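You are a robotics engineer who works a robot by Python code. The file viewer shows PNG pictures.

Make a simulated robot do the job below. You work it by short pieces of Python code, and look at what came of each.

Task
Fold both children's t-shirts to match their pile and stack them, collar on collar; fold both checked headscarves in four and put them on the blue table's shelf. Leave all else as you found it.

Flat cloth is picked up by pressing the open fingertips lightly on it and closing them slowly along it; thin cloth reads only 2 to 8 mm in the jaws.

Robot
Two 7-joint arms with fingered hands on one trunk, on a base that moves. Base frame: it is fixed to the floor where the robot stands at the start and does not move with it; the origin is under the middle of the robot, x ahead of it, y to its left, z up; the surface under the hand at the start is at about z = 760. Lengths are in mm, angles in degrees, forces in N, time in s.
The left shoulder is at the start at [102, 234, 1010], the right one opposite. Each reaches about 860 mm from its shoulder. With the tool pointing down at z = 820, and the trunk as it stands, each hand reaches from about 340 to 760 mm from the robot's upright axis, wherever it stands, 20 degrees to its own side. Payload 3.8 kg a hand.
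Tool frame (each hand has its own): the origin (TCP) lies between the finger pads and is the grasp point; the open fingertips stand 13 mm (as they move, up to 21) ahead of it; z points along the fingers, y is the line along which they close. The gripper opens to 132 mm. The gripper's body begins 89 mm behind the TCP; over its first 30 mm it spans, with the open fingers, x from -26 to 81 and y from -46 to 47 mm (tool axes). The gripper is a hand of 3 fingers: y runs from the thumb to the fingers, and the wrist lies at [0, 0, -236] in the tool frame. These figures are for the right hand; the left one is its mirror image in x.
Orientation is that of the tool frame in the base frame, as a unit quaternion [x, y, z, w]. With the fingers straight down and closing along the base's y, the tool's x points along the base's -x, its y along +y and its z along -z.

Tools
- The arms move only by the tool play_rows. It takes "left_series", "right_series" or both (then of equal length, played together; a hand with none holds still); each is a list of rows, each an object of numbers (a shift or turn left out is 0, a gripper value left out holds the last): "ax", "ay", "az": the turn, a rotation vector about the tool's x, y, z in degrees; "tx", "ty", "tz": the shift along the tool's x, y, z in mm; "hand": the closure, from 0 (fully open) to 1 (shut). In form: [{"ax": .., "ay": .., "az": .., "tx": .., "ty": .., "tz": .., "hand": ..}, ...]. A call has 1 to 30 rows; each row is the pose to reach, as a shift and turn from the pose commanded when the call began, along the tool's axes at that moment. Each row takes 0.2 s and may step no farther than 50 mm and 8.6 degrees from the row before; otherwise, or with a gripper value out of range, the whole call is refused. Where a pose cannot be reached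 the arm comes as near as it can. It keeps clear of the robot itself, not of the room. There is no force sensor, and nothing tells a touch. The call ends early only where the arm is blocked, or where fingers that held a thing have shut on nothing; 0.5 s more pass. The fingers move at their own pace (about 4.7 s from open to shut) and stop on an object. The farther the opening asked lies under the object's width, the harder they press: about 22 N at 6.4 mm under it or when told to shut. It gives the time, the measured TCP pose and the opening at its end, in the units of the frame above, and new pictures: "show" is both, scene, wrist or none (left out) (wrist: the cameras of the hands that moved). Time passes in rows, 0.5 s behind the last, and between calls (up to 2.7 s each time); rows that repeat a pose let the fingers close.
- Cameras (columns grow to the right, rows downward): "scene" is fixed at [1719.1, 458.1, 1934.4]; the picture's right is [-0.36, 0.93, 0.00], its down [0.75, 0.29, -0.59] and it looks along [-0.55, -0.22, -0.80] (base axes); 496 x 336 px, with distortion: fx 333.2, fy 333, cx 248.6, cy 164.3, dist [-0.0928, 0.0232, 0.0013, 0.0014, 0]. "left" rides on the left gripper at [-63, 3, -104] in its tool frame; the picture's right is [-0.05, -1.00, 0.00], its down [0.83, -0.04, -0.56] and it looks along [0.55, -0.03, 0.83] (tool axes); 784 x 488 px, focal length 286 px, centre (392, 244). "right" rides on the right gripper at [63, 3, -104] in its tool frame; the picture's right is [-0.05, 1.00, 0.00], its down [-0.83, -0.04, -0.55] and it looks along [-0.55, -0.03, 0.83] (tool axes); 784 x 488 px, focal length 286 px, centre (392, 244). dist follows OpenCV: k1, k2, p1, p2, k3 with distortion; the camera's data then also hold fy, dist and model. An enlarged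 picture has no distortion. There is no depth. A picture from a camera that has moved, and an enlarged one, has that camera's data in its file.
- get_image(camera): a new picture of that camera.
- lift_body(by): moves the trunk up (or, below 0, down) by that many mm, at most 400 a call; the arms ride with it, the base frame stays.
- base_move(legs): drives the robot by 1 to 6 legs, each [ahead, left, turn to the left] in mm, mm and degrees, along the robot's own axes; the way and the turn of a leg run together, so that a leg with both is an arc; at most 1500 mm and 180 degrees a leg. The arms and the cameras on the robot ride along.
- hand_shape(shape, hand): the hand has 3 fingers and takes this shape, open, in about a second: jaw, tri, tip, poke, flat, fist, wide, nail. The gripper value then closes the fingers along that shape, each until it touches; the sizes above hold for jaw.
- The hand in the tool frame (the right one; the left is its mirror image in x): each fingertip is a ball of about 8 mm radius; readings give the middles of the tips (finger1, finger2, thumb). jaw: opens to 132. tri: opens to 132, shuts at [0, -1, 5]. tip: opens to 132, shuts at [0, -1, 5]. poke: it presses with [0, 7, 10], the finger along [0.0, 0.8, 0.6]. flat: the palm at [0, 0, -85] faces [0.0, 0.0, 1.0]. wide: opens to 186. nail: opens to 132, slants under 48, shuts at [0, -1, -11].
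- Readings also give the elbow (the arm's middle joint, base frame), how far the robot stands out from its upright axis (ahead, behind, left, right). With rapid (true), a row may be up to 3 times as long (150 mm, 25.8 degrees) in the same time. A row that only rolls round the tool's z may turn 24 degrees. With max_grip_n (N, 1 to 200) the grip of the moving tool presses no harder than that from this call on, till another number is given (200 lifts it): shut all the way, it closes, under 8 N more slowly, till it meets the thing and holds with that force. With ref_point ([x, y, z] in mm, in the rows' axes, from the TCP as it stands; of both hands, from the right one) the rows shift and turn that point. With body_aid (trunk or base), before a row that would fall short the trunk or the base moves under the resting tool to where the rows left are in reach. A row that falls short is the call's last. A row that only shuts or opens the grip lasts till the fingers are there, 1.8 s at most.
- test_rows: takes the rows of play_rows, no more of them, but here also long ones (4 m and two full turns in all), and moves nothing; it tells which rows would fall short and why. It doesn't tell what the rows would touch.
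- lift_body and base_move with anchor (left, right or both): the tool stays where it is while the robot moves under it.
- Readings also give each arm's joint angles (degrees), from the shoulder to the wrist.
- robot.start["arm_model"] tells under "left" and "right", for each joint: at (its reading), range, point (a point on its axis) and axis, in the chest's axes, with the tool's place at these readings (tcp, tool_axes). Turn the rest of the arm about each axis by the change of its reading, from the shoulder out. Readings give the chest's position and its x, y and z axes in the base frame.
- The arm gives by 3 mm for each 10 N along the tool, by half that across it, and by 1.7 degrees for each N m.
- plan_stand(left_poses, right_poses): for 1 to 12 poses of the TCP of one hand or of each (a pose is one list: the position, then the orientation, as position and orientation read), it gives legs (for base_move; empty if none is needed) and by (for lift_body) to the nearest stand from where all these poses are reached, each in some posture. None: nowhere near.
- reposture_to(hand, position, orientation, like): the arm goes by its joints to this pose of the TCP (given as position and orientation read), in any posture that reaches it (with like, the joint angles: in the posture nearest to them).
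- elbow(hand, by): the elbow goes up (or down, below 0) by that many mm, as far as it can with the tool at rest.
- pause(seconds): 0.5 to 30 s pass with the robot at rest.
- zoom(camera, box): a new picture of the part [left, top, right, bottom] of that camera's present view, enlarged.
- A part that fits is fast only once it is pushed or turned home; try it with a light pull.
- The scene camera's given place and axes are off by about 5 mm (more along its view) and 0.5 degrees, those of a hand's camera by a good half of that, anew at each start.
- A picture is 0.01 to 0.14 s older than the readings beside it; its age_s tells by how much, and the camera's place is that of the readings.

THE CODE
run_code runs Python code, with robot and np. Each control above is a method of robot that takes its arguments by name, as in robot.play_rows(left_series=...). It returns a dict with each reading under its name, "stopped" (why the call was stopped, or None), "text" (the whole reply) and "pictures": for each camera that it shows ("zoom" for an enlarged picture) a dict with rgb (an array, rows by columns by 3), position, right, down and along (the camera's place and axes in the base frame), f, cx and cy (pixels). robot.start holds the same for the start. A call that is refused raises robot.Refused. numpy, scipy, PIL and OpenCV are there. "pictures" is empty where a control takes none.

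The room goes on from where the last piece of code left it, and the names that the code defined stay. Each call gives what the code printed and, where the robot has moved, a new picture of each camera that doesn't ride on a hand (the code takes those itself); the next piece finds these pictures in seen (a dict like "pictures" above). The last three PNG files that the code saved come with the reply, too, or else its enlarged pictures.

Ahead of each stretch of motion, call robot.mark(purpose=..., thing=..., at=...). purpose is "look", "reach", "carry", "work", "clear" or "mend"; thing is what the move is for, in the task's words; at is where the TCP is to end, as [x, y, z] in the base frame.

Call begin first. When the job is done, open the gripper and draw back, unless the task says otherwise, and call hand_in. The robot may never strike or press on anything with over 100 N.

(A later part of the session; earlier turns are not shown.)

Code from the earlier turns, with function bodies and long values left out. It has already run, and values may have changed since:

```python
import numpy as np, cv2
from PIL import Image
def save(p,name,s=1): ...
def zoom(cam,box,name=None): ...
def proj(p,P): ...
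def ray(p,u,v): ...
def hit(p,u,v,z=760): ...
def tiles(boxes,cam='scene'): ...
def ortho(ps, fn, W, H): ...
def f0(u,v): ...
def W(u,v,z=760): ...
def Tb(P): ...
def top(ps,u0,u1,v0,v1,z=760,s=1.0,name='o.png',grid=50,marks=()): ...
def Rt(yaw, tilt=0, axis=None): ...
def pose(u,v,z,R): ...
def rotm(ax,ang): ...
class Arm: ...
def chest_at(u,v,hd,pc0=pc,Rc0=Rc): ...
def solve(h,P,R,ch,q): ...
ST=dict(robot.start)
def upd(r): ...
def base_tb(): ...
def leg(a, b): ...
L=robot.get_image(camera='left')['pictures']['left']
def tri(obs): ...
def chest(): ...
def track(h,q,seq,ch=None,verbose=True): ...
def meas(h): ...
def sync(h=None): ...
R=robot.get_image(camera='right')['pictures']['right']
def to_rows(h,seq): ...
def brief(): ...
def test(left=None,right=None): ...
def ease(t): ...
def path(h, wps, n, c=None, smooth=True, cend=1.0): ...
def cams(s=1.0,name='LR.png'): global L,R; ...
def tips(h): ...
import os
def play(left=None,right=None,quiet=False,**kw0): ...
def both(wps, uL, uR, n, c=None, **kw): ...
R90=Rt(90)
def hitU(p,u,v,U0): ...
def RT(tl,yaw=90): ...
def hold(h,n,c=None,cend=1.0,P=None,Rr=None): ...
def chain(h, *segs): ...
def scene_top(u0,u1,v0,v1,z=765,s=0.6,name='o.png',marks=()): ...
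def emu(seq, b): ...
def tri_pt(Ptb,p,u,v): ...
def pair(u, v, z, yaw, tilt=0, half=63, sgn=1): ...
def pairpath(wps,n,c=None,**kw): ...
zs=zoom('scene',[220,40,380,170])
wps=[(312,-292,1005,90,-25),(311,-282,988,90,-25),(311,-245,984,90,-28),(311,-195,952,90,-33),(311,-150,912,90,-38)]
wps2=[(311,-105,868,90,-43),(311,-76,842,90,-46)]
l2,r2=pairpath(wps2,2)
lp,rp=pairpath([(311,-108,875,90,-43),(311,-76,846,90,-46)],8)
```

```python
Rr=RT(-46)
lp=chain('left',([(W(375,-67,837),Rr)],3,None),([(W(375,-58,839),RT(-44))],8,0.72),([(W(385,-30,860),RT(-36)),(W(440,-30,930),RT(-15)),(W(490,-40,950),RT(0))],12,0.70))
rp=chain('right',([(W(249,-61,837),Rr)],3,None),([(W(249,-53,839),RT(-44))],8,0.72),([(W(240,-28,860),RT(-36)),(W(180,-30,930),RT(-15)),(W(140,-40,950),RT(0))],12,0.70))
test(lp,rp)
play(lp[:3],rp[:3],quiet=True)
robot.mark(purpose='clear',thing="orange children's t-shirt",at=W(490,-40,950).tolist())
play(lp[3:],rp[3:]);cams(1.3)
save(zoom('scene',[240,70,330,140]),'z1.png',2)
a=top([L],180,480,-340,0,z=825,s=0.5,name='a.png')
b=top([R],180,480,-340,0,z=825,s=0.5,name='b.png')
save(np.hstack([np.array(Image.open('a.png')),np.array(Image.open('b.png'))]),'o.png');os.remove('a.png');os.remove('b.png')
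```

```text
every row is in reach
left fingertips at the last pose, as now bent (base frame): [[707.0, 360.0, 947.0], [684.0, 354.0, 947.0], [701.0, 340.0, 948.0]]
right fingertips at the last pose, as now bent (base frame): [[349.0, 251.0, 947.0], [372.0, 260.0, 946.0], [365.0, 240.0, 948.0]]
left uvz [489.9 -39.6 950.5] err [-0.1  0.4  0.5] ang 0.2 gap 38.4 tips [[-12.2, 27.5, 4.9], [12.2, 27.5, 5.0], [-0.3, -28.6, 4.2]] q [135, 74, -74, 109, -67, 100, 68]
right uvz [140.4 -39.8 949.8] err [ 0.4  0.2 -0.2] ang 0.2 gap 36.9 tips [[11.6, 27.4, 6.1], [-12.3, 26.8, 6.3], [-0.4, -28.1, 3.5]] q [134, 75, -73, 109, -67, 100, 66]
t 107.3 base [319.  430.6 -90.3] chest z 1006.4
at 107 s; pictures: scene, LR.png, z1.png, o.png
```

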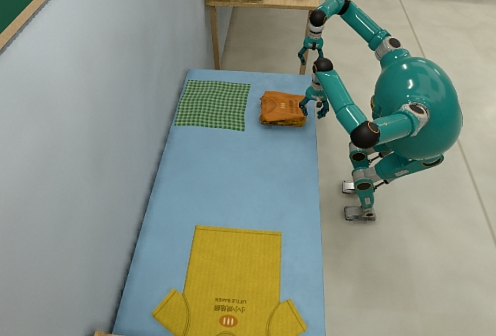

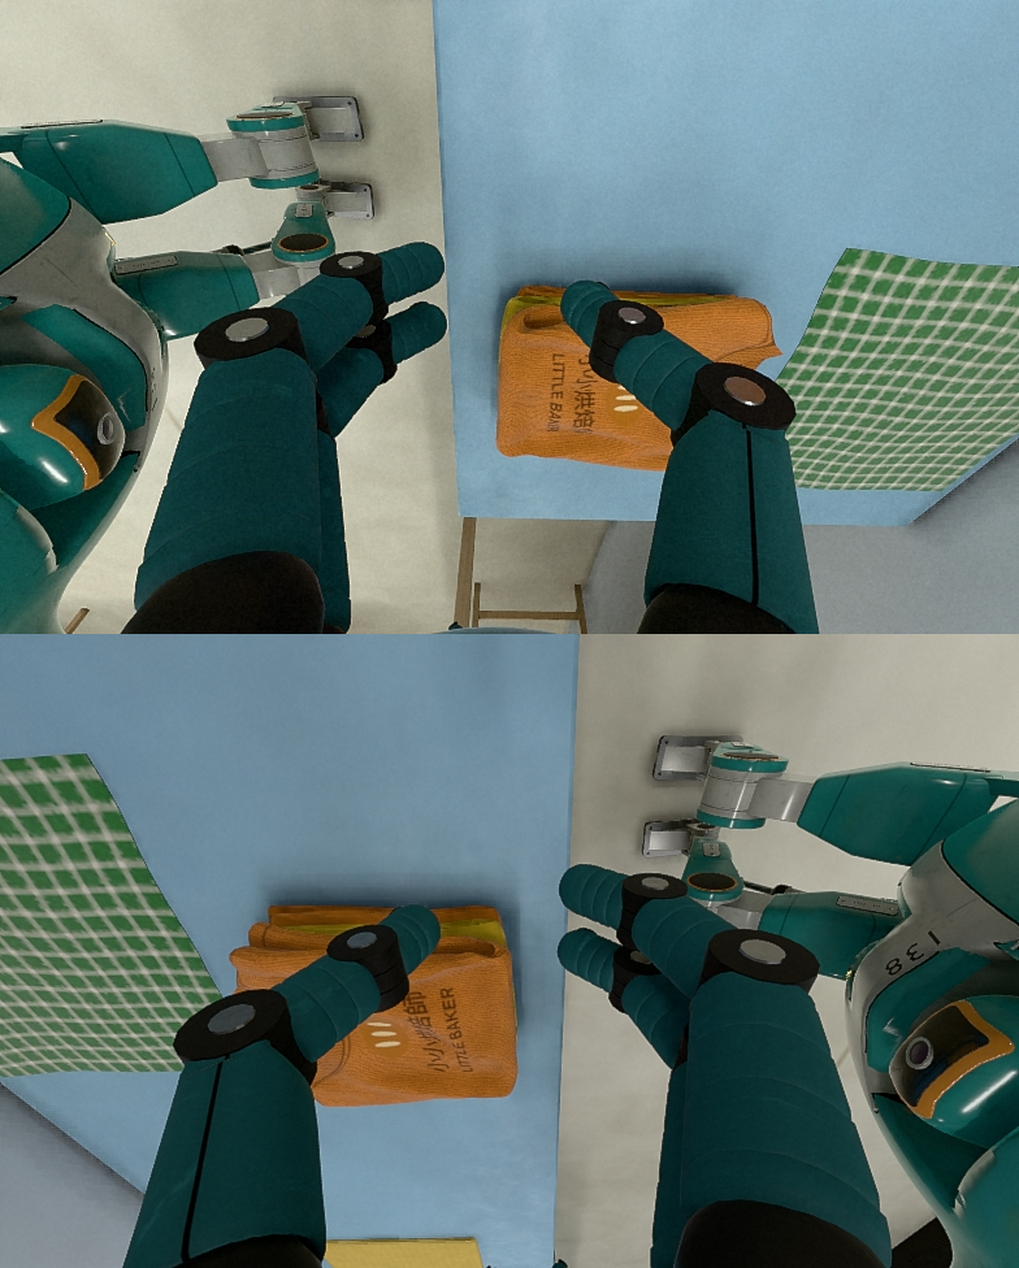

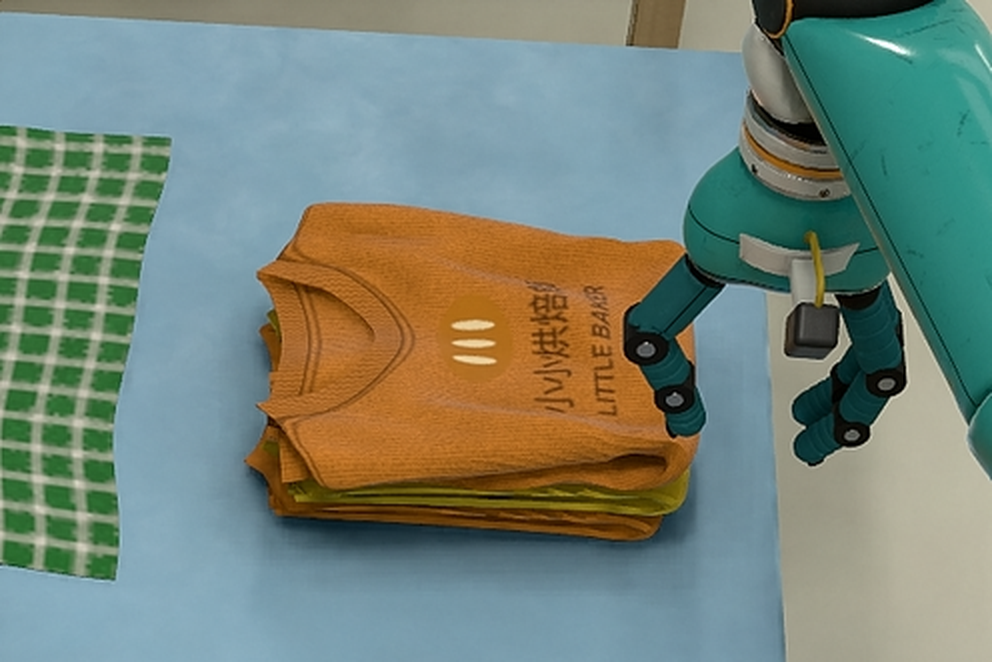

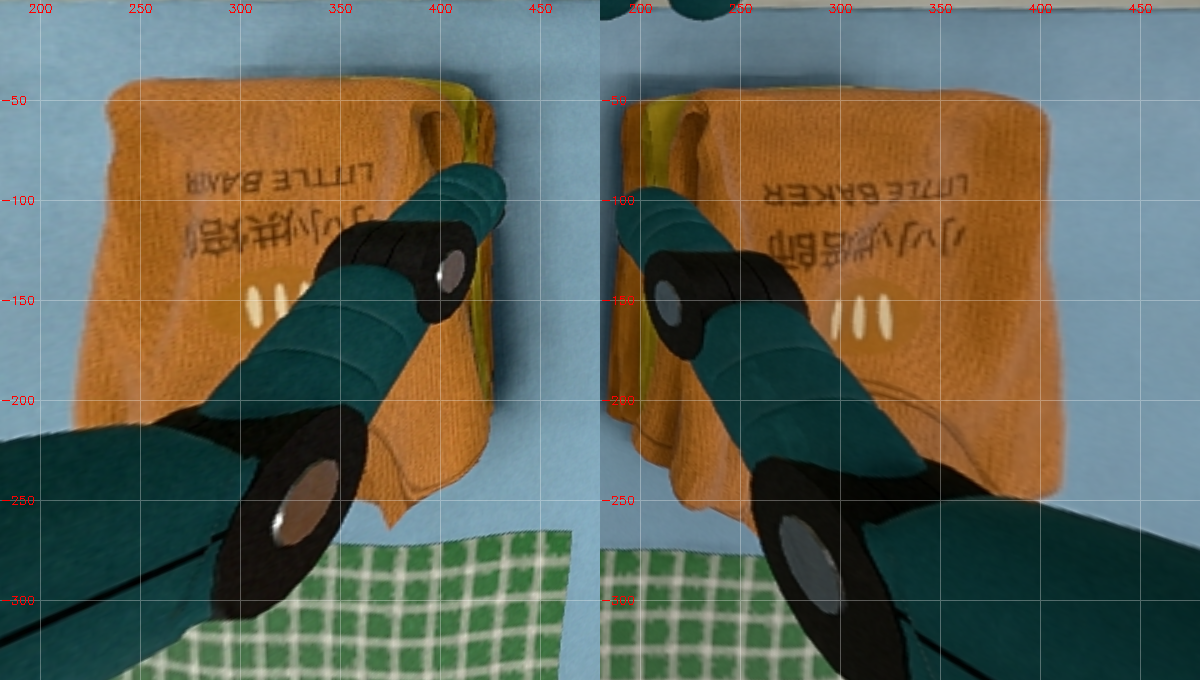

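```python
robot.mark(purpose='reach',thing="yellow children's t-shirt, near fold line",at=W(1350,-231,775).tolist())
b=base_tb();r=upd(robot.base_move(legs=[leg(b,(1158,300,-90))]));print(r['stopped'],{k:v for k,v in r.items() if k not in robot.start});sync();brief()
cams(1.3)
top([R],900,1900,-750,50,z=762,s=0.9);
save(zoom('scene',[240,70,330,140]),'z1.png',2)
```

```text
None {}
left uvz [1331.1 -169.6  950.4] err [0. 0. 0.] ang 0.0 gap 38.4 tips [[-12.2, 27.5, 4.9], [12.2, 27.5, 5.0], [-0.3, -28.6, 4.2]] q [135, 73, -74, 109, -67, 100, 68]
right uvz [ 981.6 -168.5  949.8] err [0. 0. 0.] ang 0.0 gap 36.9 tips [[11.6, 27.4, 6.1], [-12.3, 26.8, 6.3], [-0.4, -28.1, 3.5]] q [134, 75, -73, 109, -67, 100, 67]
t 115.0 base [1163.8  297.7  -90.2] chest z 1006.5
at 115 s; pictures: scene, LR.png, o.png, z1.png
```

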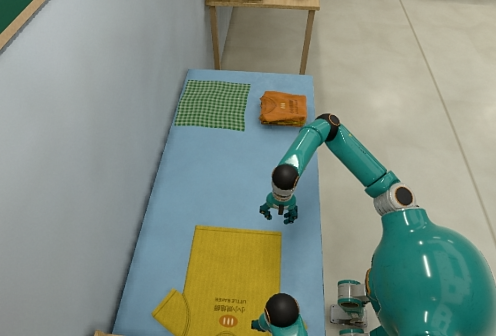

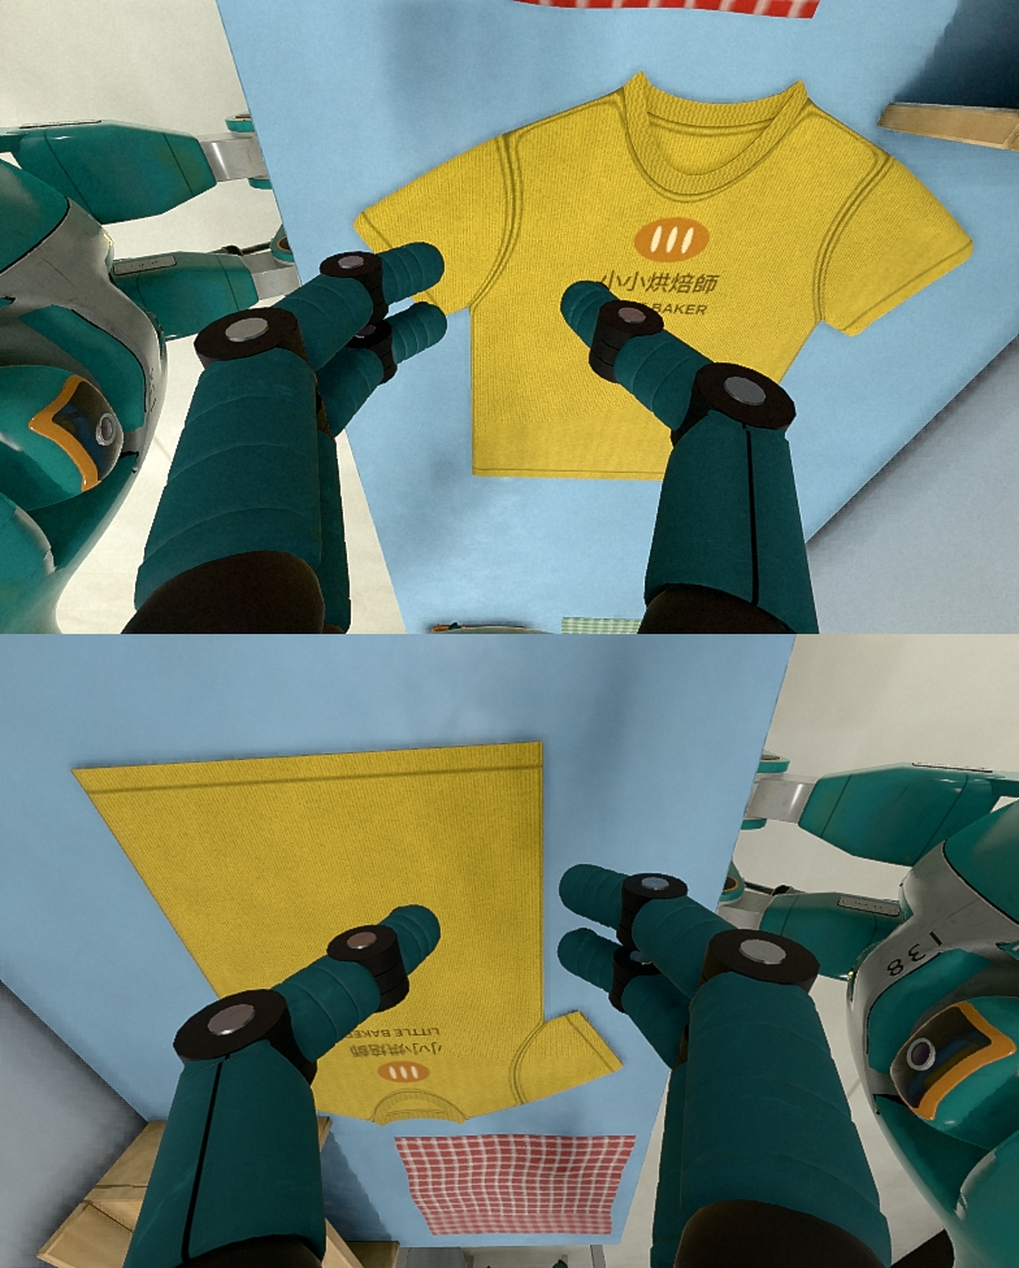

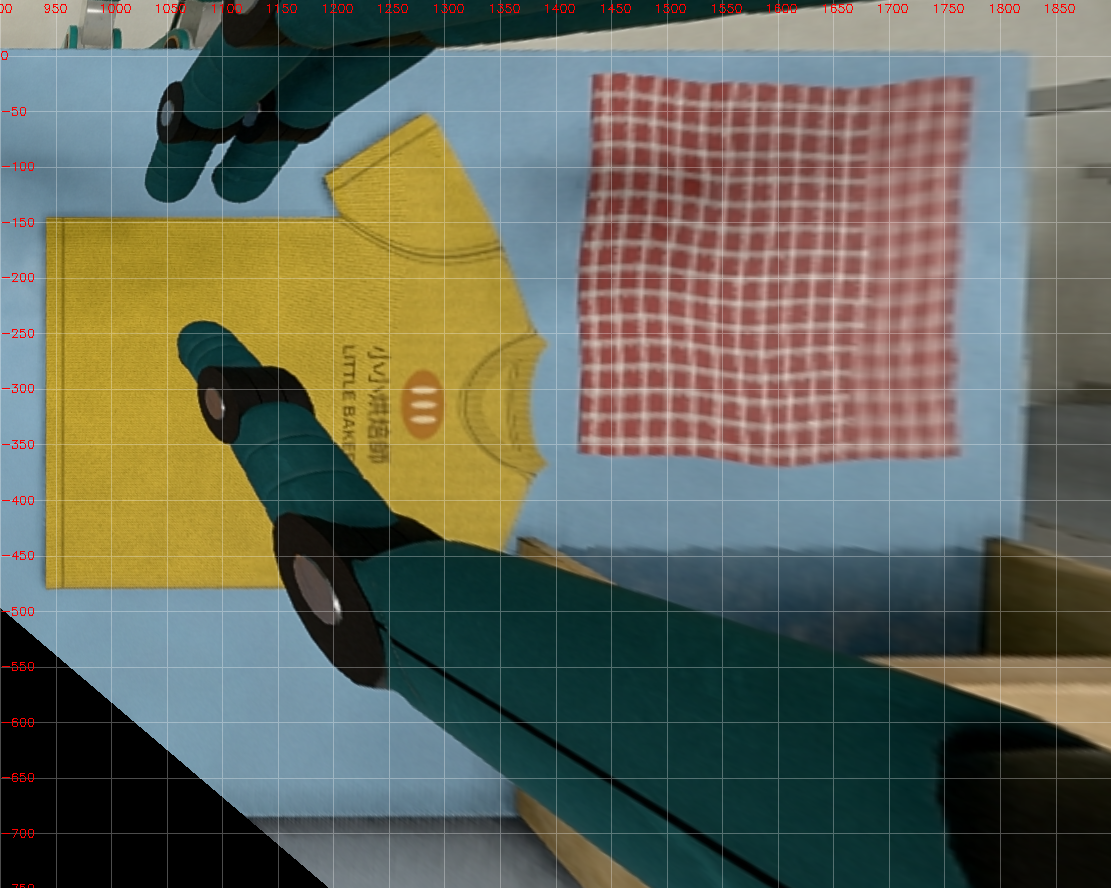

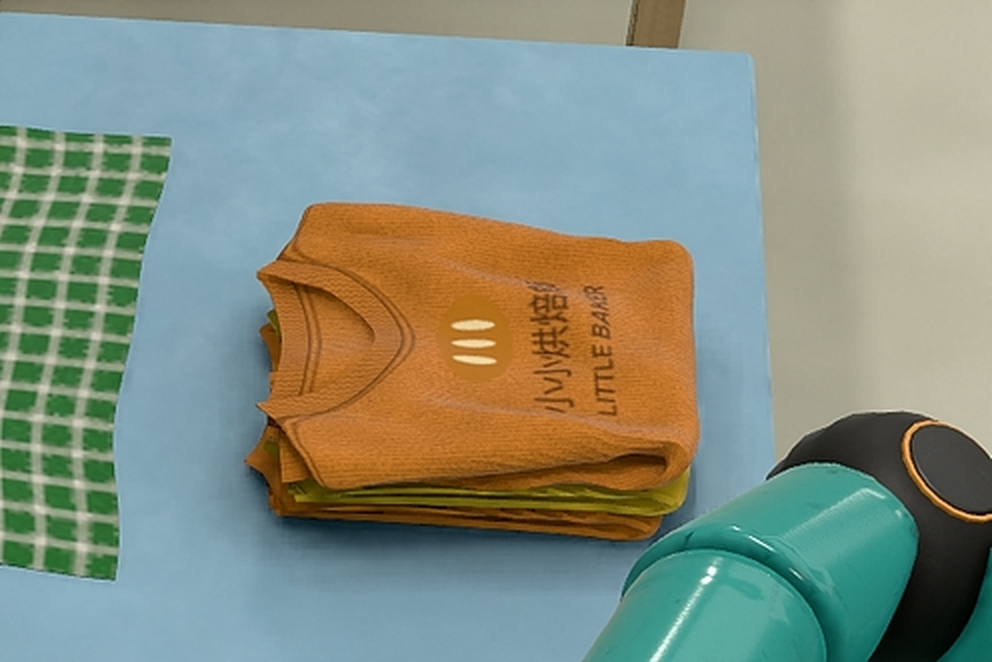

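```python
top([L],1150,1480,-600,-30,z=764,s=0.6);
print('collar',Tb(hit(L,640/1.3,71/1.3,763)).round(),Tb(hit(L,803/1.3,80/1.3,763)).round())
print('hem',Tb(hit(R,72/1.3,(769-634)/1.3,763)).round(),Tb(hit(R,543/1.3,(742-634)/1.3,763)).round())
uL,uR=1349,963
wp=[(0,-231,850,0),(0,-231,775,0),(-5,-262,850,-8),(-20,-265,960,-20),(-45,-205,1105,-30),(-50,-290,1020,-30),(-50,-380,925,-30),(-50,-310,868,-44),(-50,-250,800,-46)]
test([(W(uL+d,v,z),RT(t),None) for d,v,z,t in wp],[(W(uR+d,v,z),RT(t),None) for d,v,z,t in wp])
```

```text
collar [1397. -253.  763.] [1397. -363.  763.]
hem [ 941. -477.  763.] [ 942. -145.  763.]
every row is in reach
left fingertips at the last pose, as now bent (base frame): [[1541.0, 398.0, 777.0], [1518.0, 391.0, 777.0], [1540.0, 358.0, 818.0]]
right fingertips at the last pose, as now bent (base frame): [[1148.0, 279.0, 776.0], [1171.0, 286.0, 776.0], [1170.0, 247.0, 817.0]]
at 115 s; pictures: scene, o.png
```

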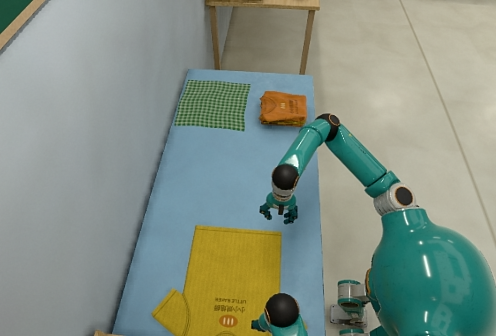

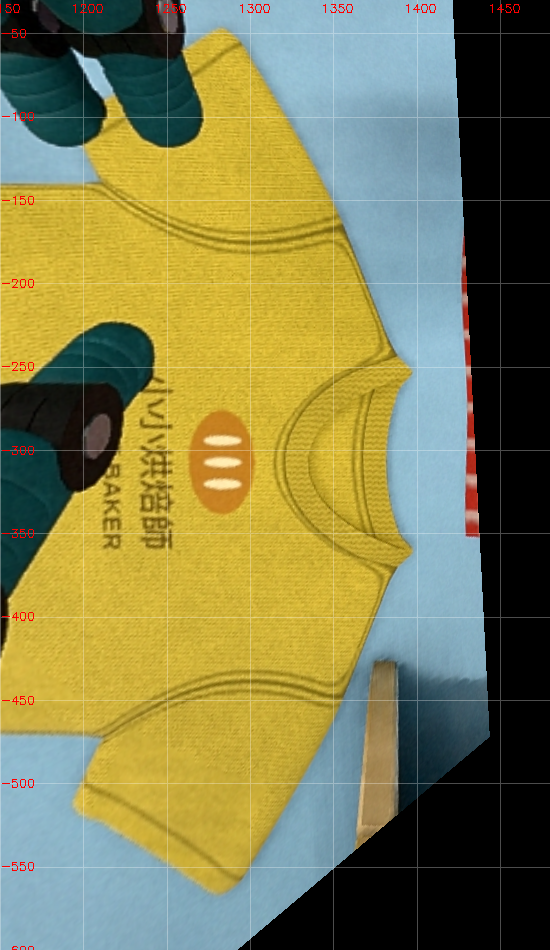

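```python
lp=chain('left',([(W(1346,-222,850),R90),(W(1349,-228,790),R90)],7,0.66),([(W(1349,-228,774.5),R90)],3,None))
rp=chain('right',([(W(965,-222,850),R90),(W(962,-229,790),R90)],7,0.66),([(W(962,-229,774),R90)],3,None))
play(lp,rp);cams(1.3)
```

```text
left uvz [1349.7 -227.8  776.5] err [0.7 0.2 2. ] ang 0.2 gap 44.5 tips [[-12.2, 30.1, 5.0], [11.4, 29.6, 4.5], [0.6, -32.8, 3.7]] q [117, 70, -82, 104, -84, 82, 61]
right uvz [ 962.3 -229.8  776.2] err [ 0.3 -0.8  2.2] ang 0.3 gap 42.9 tips [[11.6, 30.0, 4.5], [-11.3, 30.5, 5.0], [0.3, -31.0, 4.3]] q [116, 70, -81, 103, -84, 83, 58]
t 117.5 base [1163.9  297.7  -90.2] chest z 1005.8
at 118 s; pictures: scene, LR.png
```

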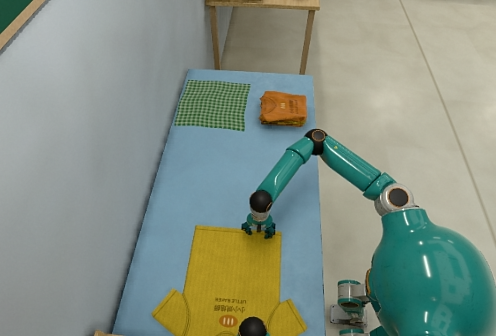

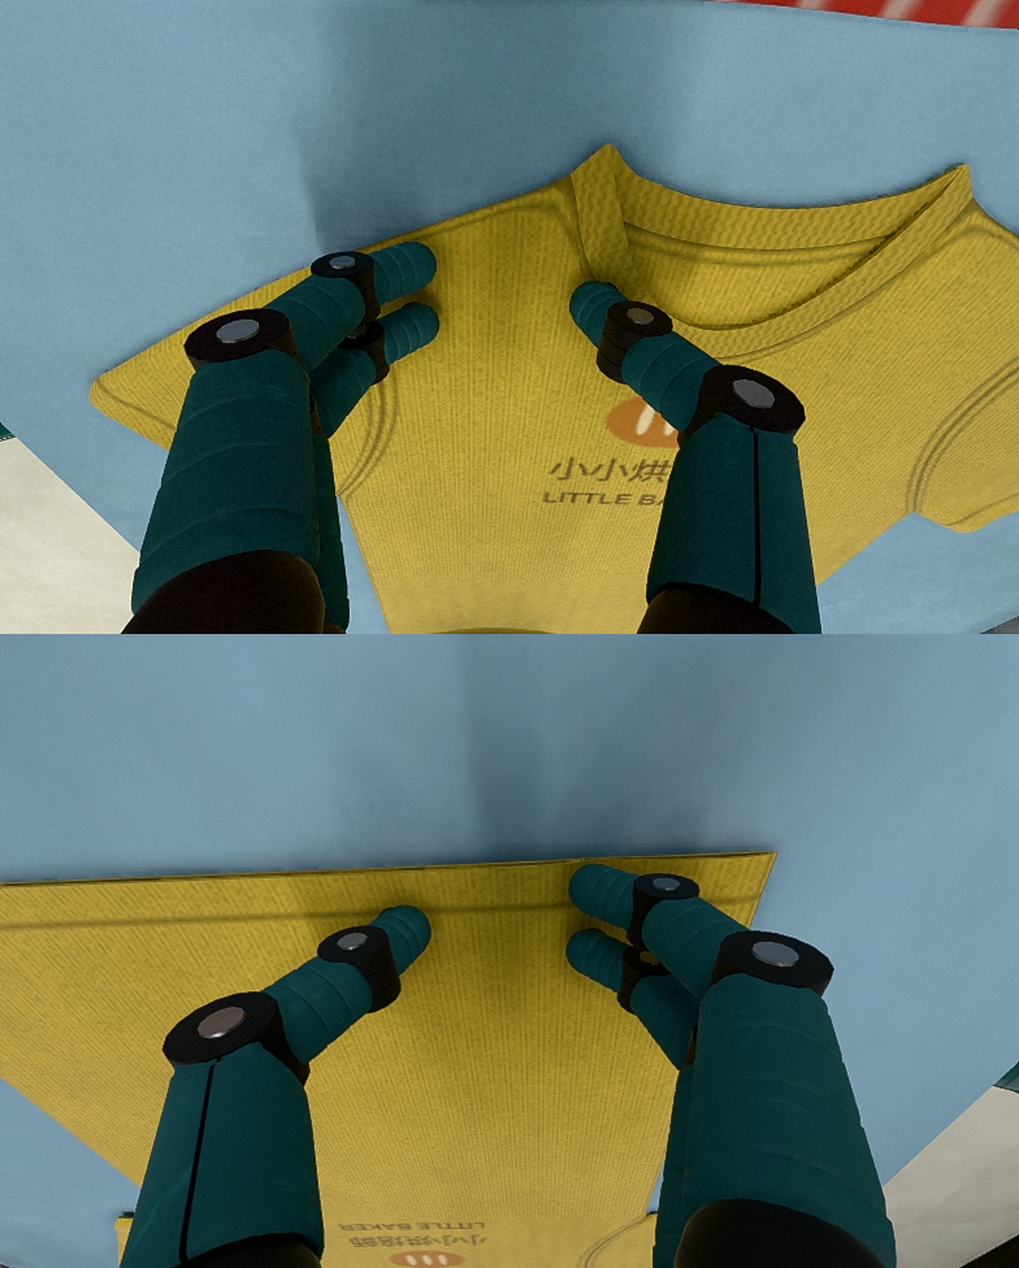

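```python
robot.mark(purpose='work',thing="fold both sides of the yellow t-shirt under",at=W(1304,-250,800).tolist())
lp=path('left',[(W(1349,-228,774.5),R90)],11,c=1.0,cend=0.85)
rp=path('right',[(W(962,-229,774),R90)],11,c=1.0,cend=0.85)
play(lp,rp)
assert min(ST['left_finger_gap'],ST['right_finger_gap'])>4.5
wp=[(0,-232,830,-5),(-8,-232,930,-17),(-30,-218,1040,-27),(-48,-205,1105,-30)]
lp=path('left',[(W(1351+d,v,z),RT(t)) for d,v,z,t in wp],16)
rp=path('right',[(W(961+d,v,z),RT(t)) for d,v,z,t in wp],16)
test(lp,rp);play(lp,rp);cams(1.3)
save(zoom('scene',[150,180,380,336]),'z1.png',2)
```

```text
left uvz [1349.3 -227.6  775.5] err [0.3 0.4 1. ] ang 0.2 gap 6.1 tips [[-12.1, 7.2, 3.4], [11.7, 6.9, 3.3], [0.3, -6.1, 1.1]] q [117, 70, -82, 104, -84, 82, 61]
right uvz [ 962.5 -229.4  775. ] err [ 0.5 -0.4  1. ] ang 0.3 gap 7.2 tips [[12.0, 5.5, 2.9], [-12.0, 7.3, 3.3], [-0.1, -5.7, 1.4]] q [116, 71, -81, 103, -84, 83, 58]
t 121.7 base [1163.9  297.7  -90.2] chest z 1005.7
every row is in reach
left fingertips at the last pose, as now bent (base frame): [[1534.0, 431.0, 1098.0], [1511.0, 425.0, 1099.0], [1526.0, 419.0, 1107.0]]
right fingertips at the last pose, as now bent (base frame): [[1138.0, 312.0, 1099.0], [1161.0, 320.0, 1099.0], [1153.0, 306.0, 1107.0]]
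left uvz [1303.  -205.4 1105.2] err [ 0.  -0.4  0.2] ang 0.2 gap 3.8 tips [[-11.9, 5.2, 3.5], [12.4, 5.3, 3.0], [-0.3, -5.0, 1.5]] q [150, 70, -67, 107, -81, 104, 71]
right uvz [ 912.8 -205.6 1105.4] err [-0.2 -0.6  0.4] ang 0.2 gap 3.4 tips [[12.3, 5.5, 2.9], [-12.1, 6.5, 4.4], [0.5, -6.4, 2.4]] q [145, 86, -64, 108, -80, 103, 56]
t 125.4 base [1163.9  297.7  -90.2] chest z 1006.1
at 126 s; pictures: scene, LR.png, z1.png
```

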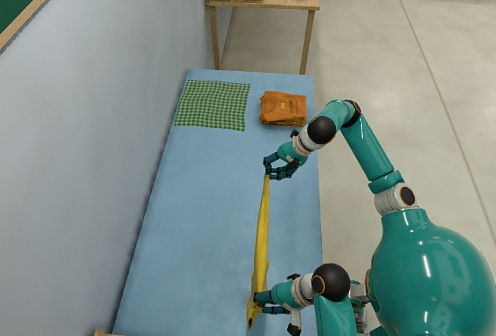

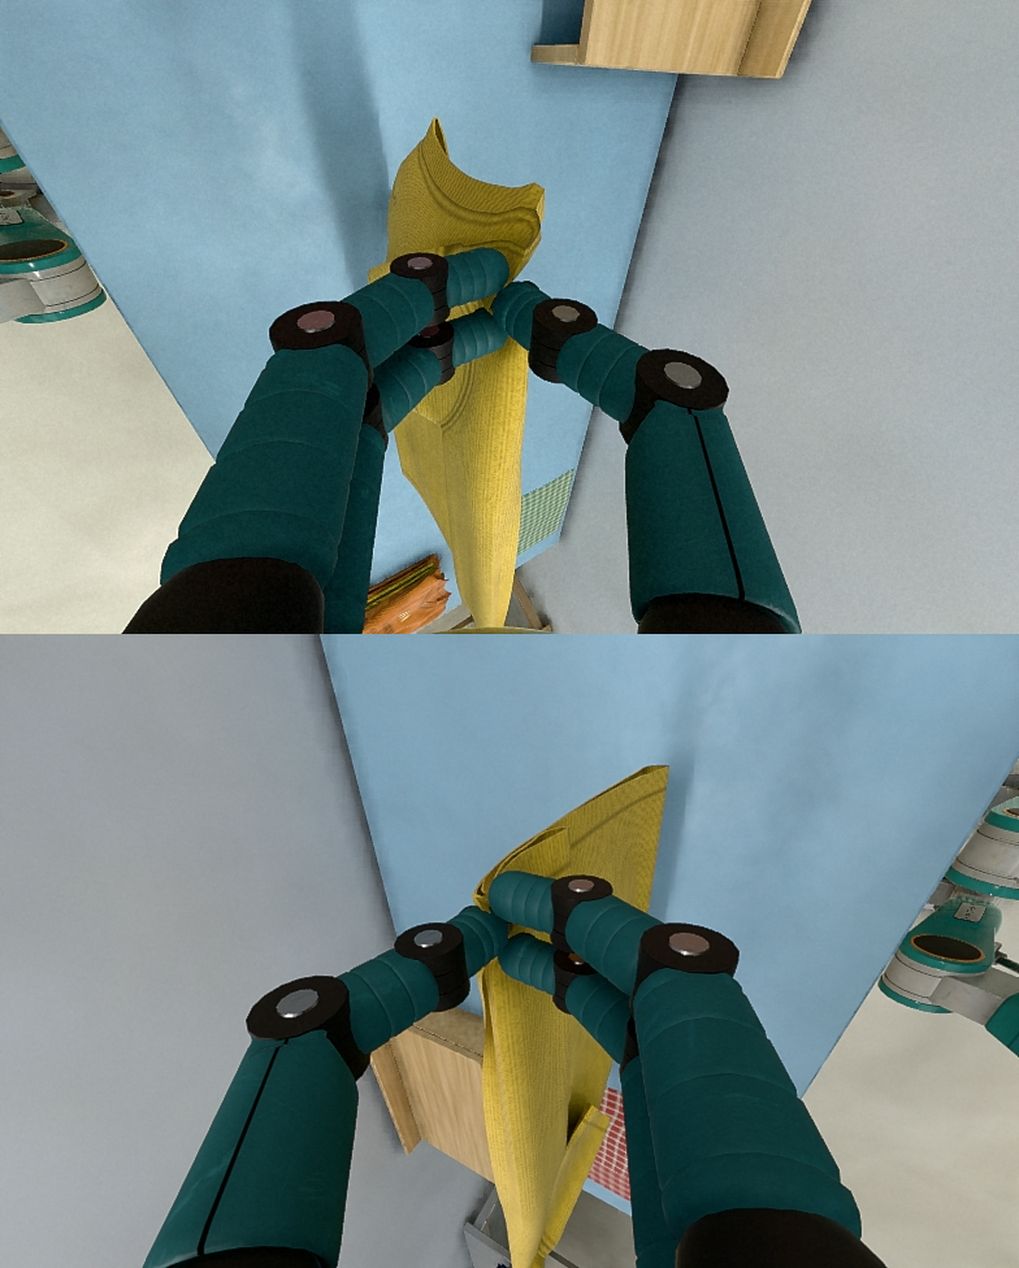

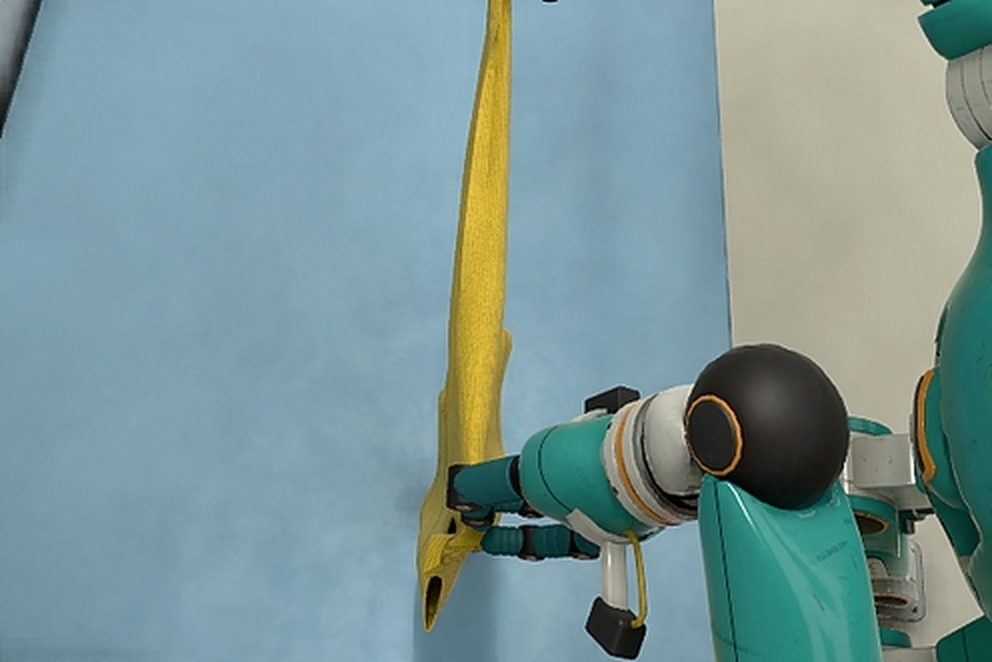

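```python
wp=[(-50,-240,1090,-30),(-52,-298,1030,-30),(-54,-355,968,-30),(-54,-390,930,-30)]
lp=path('left',[(W(1349+d,v,z),RT(t)) for d,v,z,t in wp],15)
rp=path('right',[(W(962+d,v,z),RT(t)) for d,v,z,t in wp],15)
test(lp,rp);play(lp,rp);cams(1.3)
zs=zoom('scene',[150,180,380,336]);save(zs,'z1.png',2)
```

```text
every row is in reach
left fingertips at the last pose, as now bent (base frame): [[1581.0, 251.0, 923.0], [1558.0, 244.0, 925.0], [1571.0, 240.0, 931.0]]
right fingertips at the last pose, as now bent (base frame): [[1187.0, 132.0, 925.0], [1210.0, 140.0, 923.0], [1201.0, 127.0, 931.0]]
left uvz [1295.5 -389.8  929.3] err [ 0.5  0.2 -0.7] ang 0.3 gap 3.8 tips [[-11.9, 5.2, 3.5], [12.4, 5.3, 3.0], [-0.3, -5.0, 1.5]] q [129, 58, -78, 85, -102, 80, 58]
right uvz [ 908.6 -390.6  929.9] err [ 0.6 -0.6 -0.1] ang 0.1 gap 3.4 tips [[12.3, 5.5, 2.9], [-12.1, 6.5, 4.4], [0.5, -6.4, 2.4]] q [125, 73, -75, 88, -98, 76, 45]
t 129.9 base [1163.9  297.7  -90.2] chest z 1006.8
at 131 s; pictures: scene, LR.png, z1.png
```

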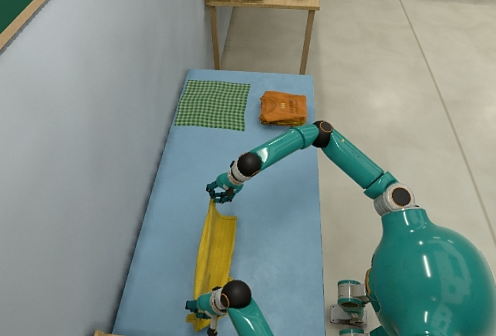

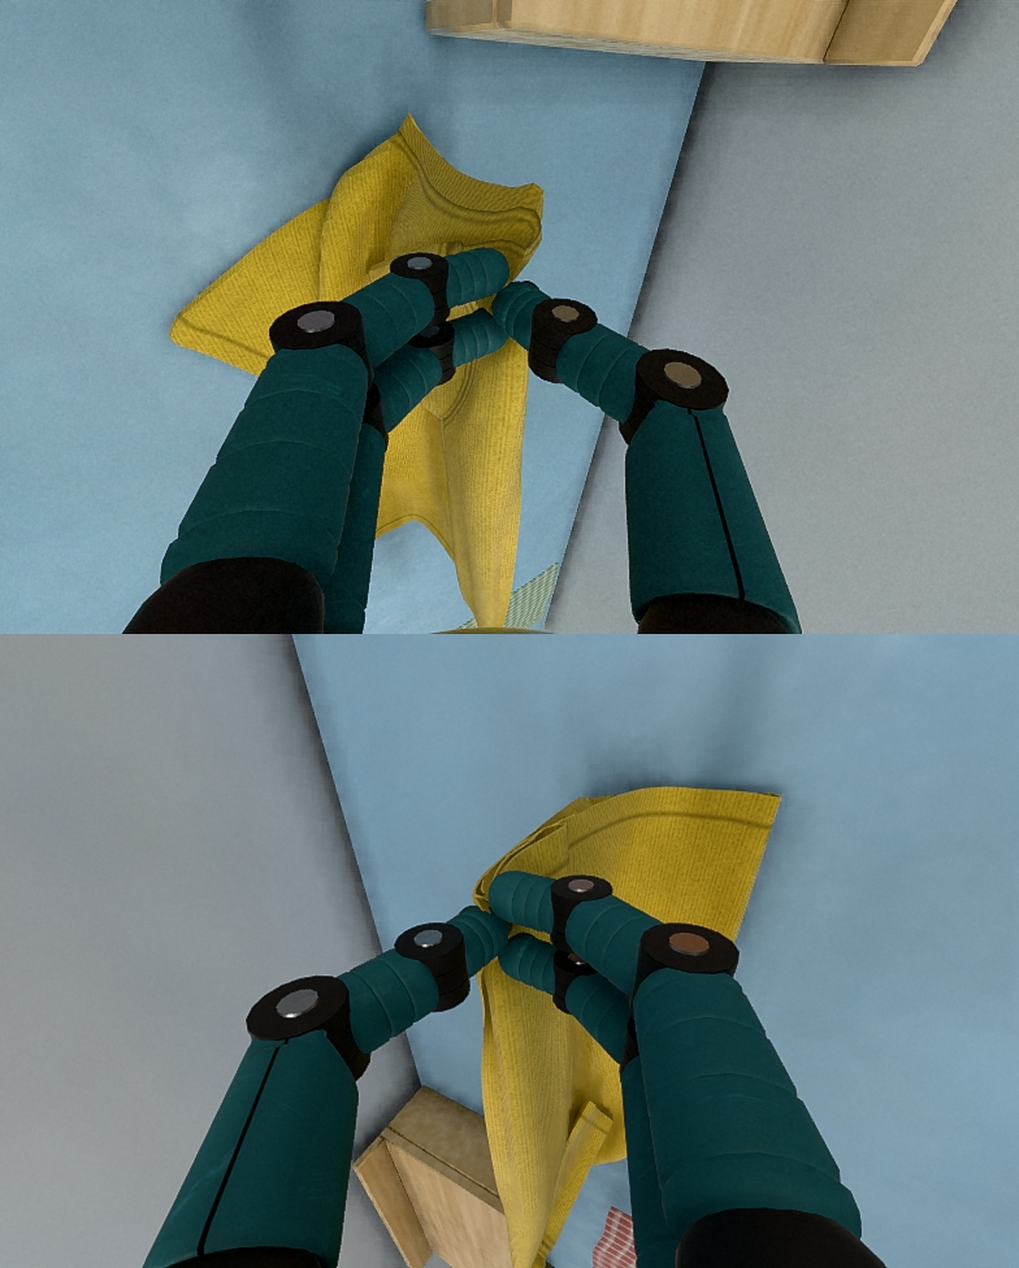

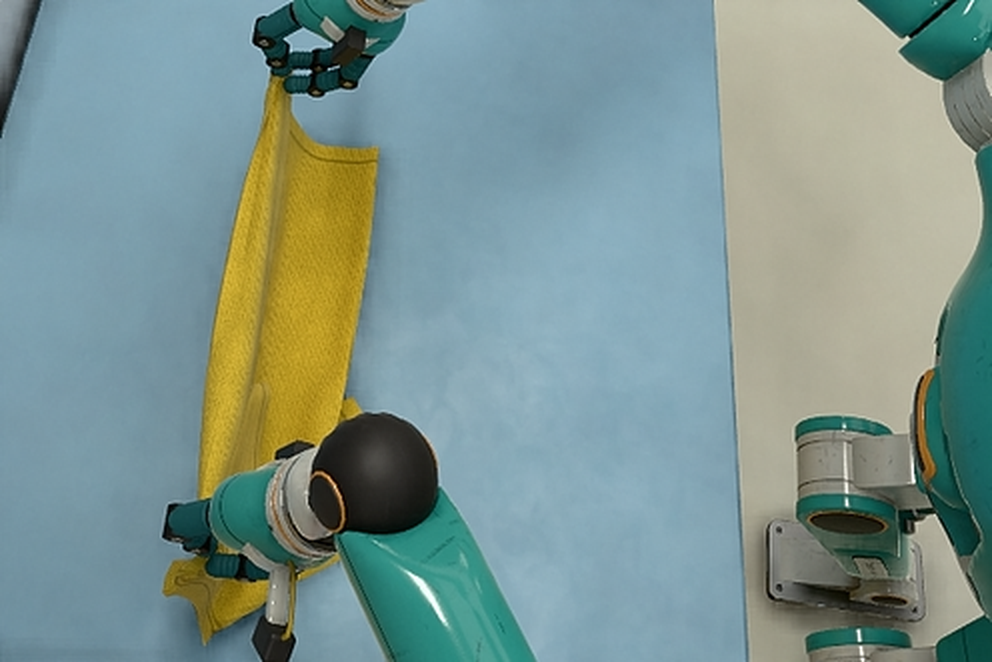

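```python
save(zoom('left',[110,70,400,300]),'z2.png',1.3)
print('sleeve tip',Tb(hit(L,172/1.3,335/1.3,763)).round(),'pleat',Tb(hit(L,322/1.3,260/1.3,772)).round())
print('hem corner',Tb(hit(R,781/1.3,(795-634)/1.3,763)).round(),Tb(hit(zs,378/2,148/2,763)).round(),'armpit',Tb(hit(zs,345/2,400/2,768)).round())
```

```text
sleeve tip [1214. -255.  763.] pleat [1251. -345.  772.]
hem corner [ 893. -318.  763.] [ 894. -324.  763.] armpit [1137. -327.  768.]
at 131 s; pictures: z2.png
```

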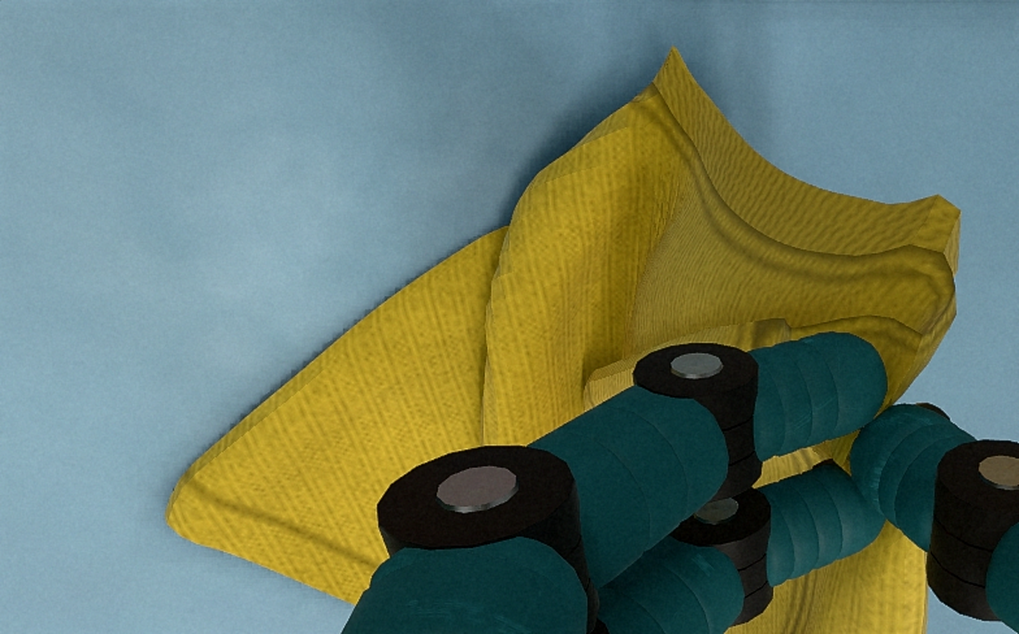

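```python
robot.mark(purpose='mend',thing="smooth the yellow t-shirt's far sleeve",at=W(1293,-425,930).tolist())
wp=[(-54,-372,965,-30),(-55,-366,990,-30),(-56,-398,965,-30),(-56,-428,930,-30)]
lp=path('left',[(W(1349+d,v,z),RT(t)) for d,v,z,t in wp],11)
rp=path('right',[(W(962+d,v,z),RT(t)) for d,v,z,t in wp],11)
play(lp,rp);cams(1.3)
zs=zoom('scene',[150,180,380,336]);save(zs,'z1.png',2)
```

```text
left uvz [1293.2 -428.   930. ] err [0.2 0.  0. ] ang 0.3 gap 3.8 tips [[-11.9, 5.2, 3.5], [12.4, 5.3, 3.0], [-0.3, -5.0, 1.5]] q [130, 53, -78, 73, -101, 78, 51]
right uvz [ 907.  -428.4  930.5] err [ 1.  -0.4  0.5] ang 0.1 gap 3.4 tips [[12.3, 5.5, 2.9], [-12.1, 6.5, 4.4], [0.5, -6.4, 2.4]] q [125, 67, -74, 76, -99, 76, 39]
t 133.2 base [1163.9  297.7  -90.2] chest z 1005.8
at 134 s; pictures: scene, LR.png, z1.png
```

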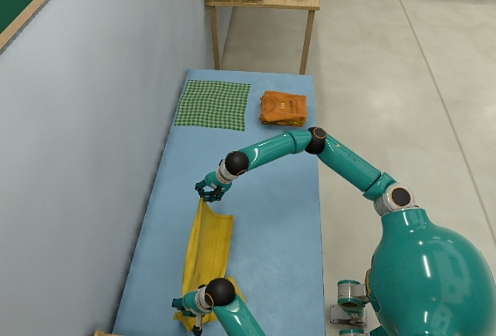

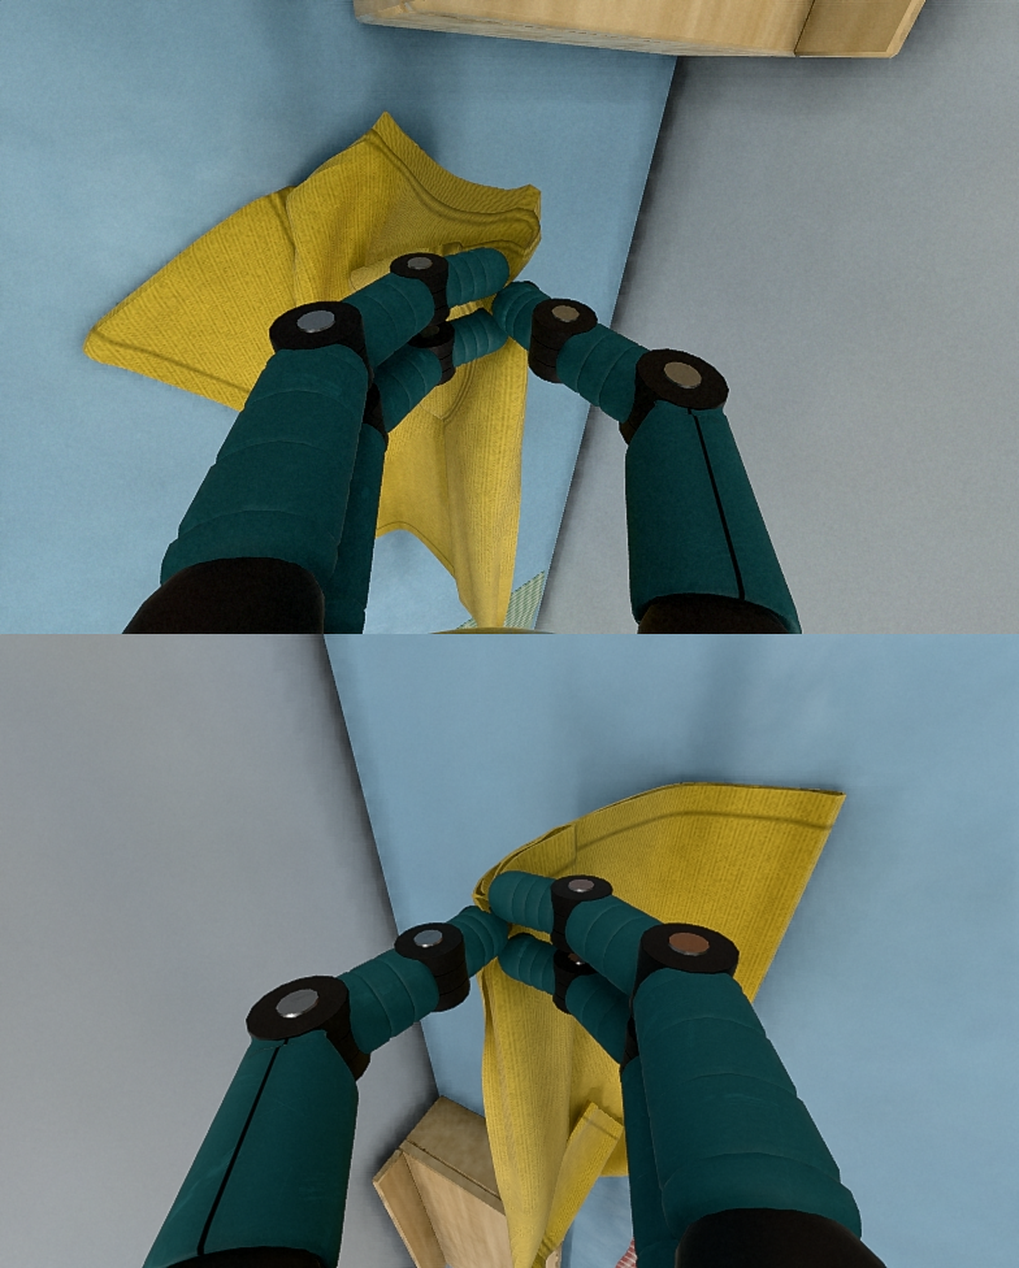

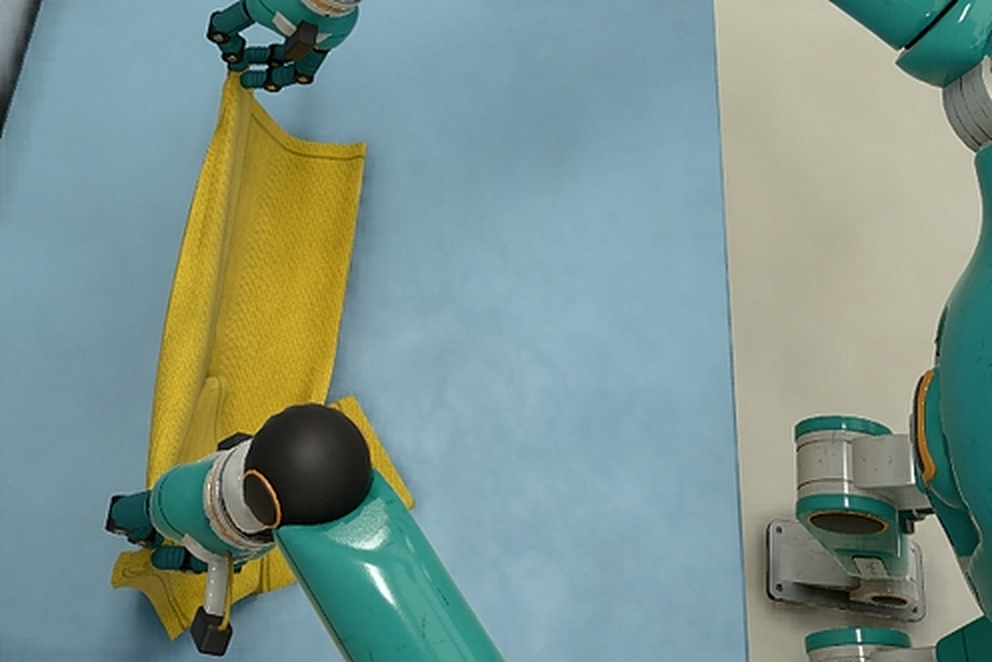

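```python
print('sleeve tip',Tb(hit(L,83/1.3,348/1.3,763)).round(),'shoulder seam',Tb(hit(L,275/1.3,195/1.3,764)).round())
print('hem corner',Tb(hit(R,846/1.3,(793-634)/1.3,763)).round(),Tb(hit(zs,367/2,143/2,763)).round(),'armpit',Tb(hit(zs,329/2,402/2,764)).round(),'tip',Tb(hit(zs,414/2,505/2,763)).round())
```

```text
sleeve tip [1215. -255.  763.] shoulder seam [1289. -367.  764.]
hem corner [ 890. -330.  763.] [ 890. -335.  763.] armpit [1139. -341.  764.] tip [1216. -262.  763.]
at 134 s; pictures: none, as the robot has not moved
```

```python
robot.mark(purpose='work',thing="fold both sides of the yellow t-shirt under",at=W(1293,-272,803).tolist())
lp=path('left',[(W(1293,v,z),RT(t)) for v,z,t in[(-381,915,-34),(-341,868,-43),(-302,828,-47),(-272,803,-47)]],16)
rp=path('right',[(W(906,v,z),RT(t)) for v,z,t in[(-362,915,-34),(-318,868,-43),(-282,828,-47),(-256,799,-47)]],16)
test(lp,rp);play(lp,rp);cams(1.3)
zs=zoom('scene',[150,180,380,336]);save(zs,'z1.png',2)
```

```text
every row is in reach
left fingertips at the last pose, as now bent (base frame): [[1545.0, 362.0, 796.0], [1522.0, 355.0, 797.0], [1535.0, 353.0, 806.0]]
right fingertips at the last pose, as now bent (base frame): [[1147.0, 259.0, 793.0], [1170.0, 266.0, 791.0], [1160.0, 256.0, 802.0]]
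left uvz [1293.5 -272.   802.5] err [ 0.5  0.  -0.5] ang 0.4 gap 3.4 tips [[-11.9, 5.2, 3.5], [12.4, 5.3, 3.0], [-0.3, -5.0, 1.5]] q [115, 66, -87, 130, -141, 81, 99]
right uvz [ 906.9 -256.5  799.4] err [ 0.9 -0.5  0.4] ang 0.3 gap 3.4 tips [[12.3, 5.5, 2.9], [-12.1, 6.5, 4.4], [0.5, -6.4, 2.4]] q [103, 91, -81, 136, -144, 64, 88]
t 137.6 base [1163.9  297.7  -90.2] chest z 1006.8
at 140 s; pictures: scene, LR.png, z1.png
```

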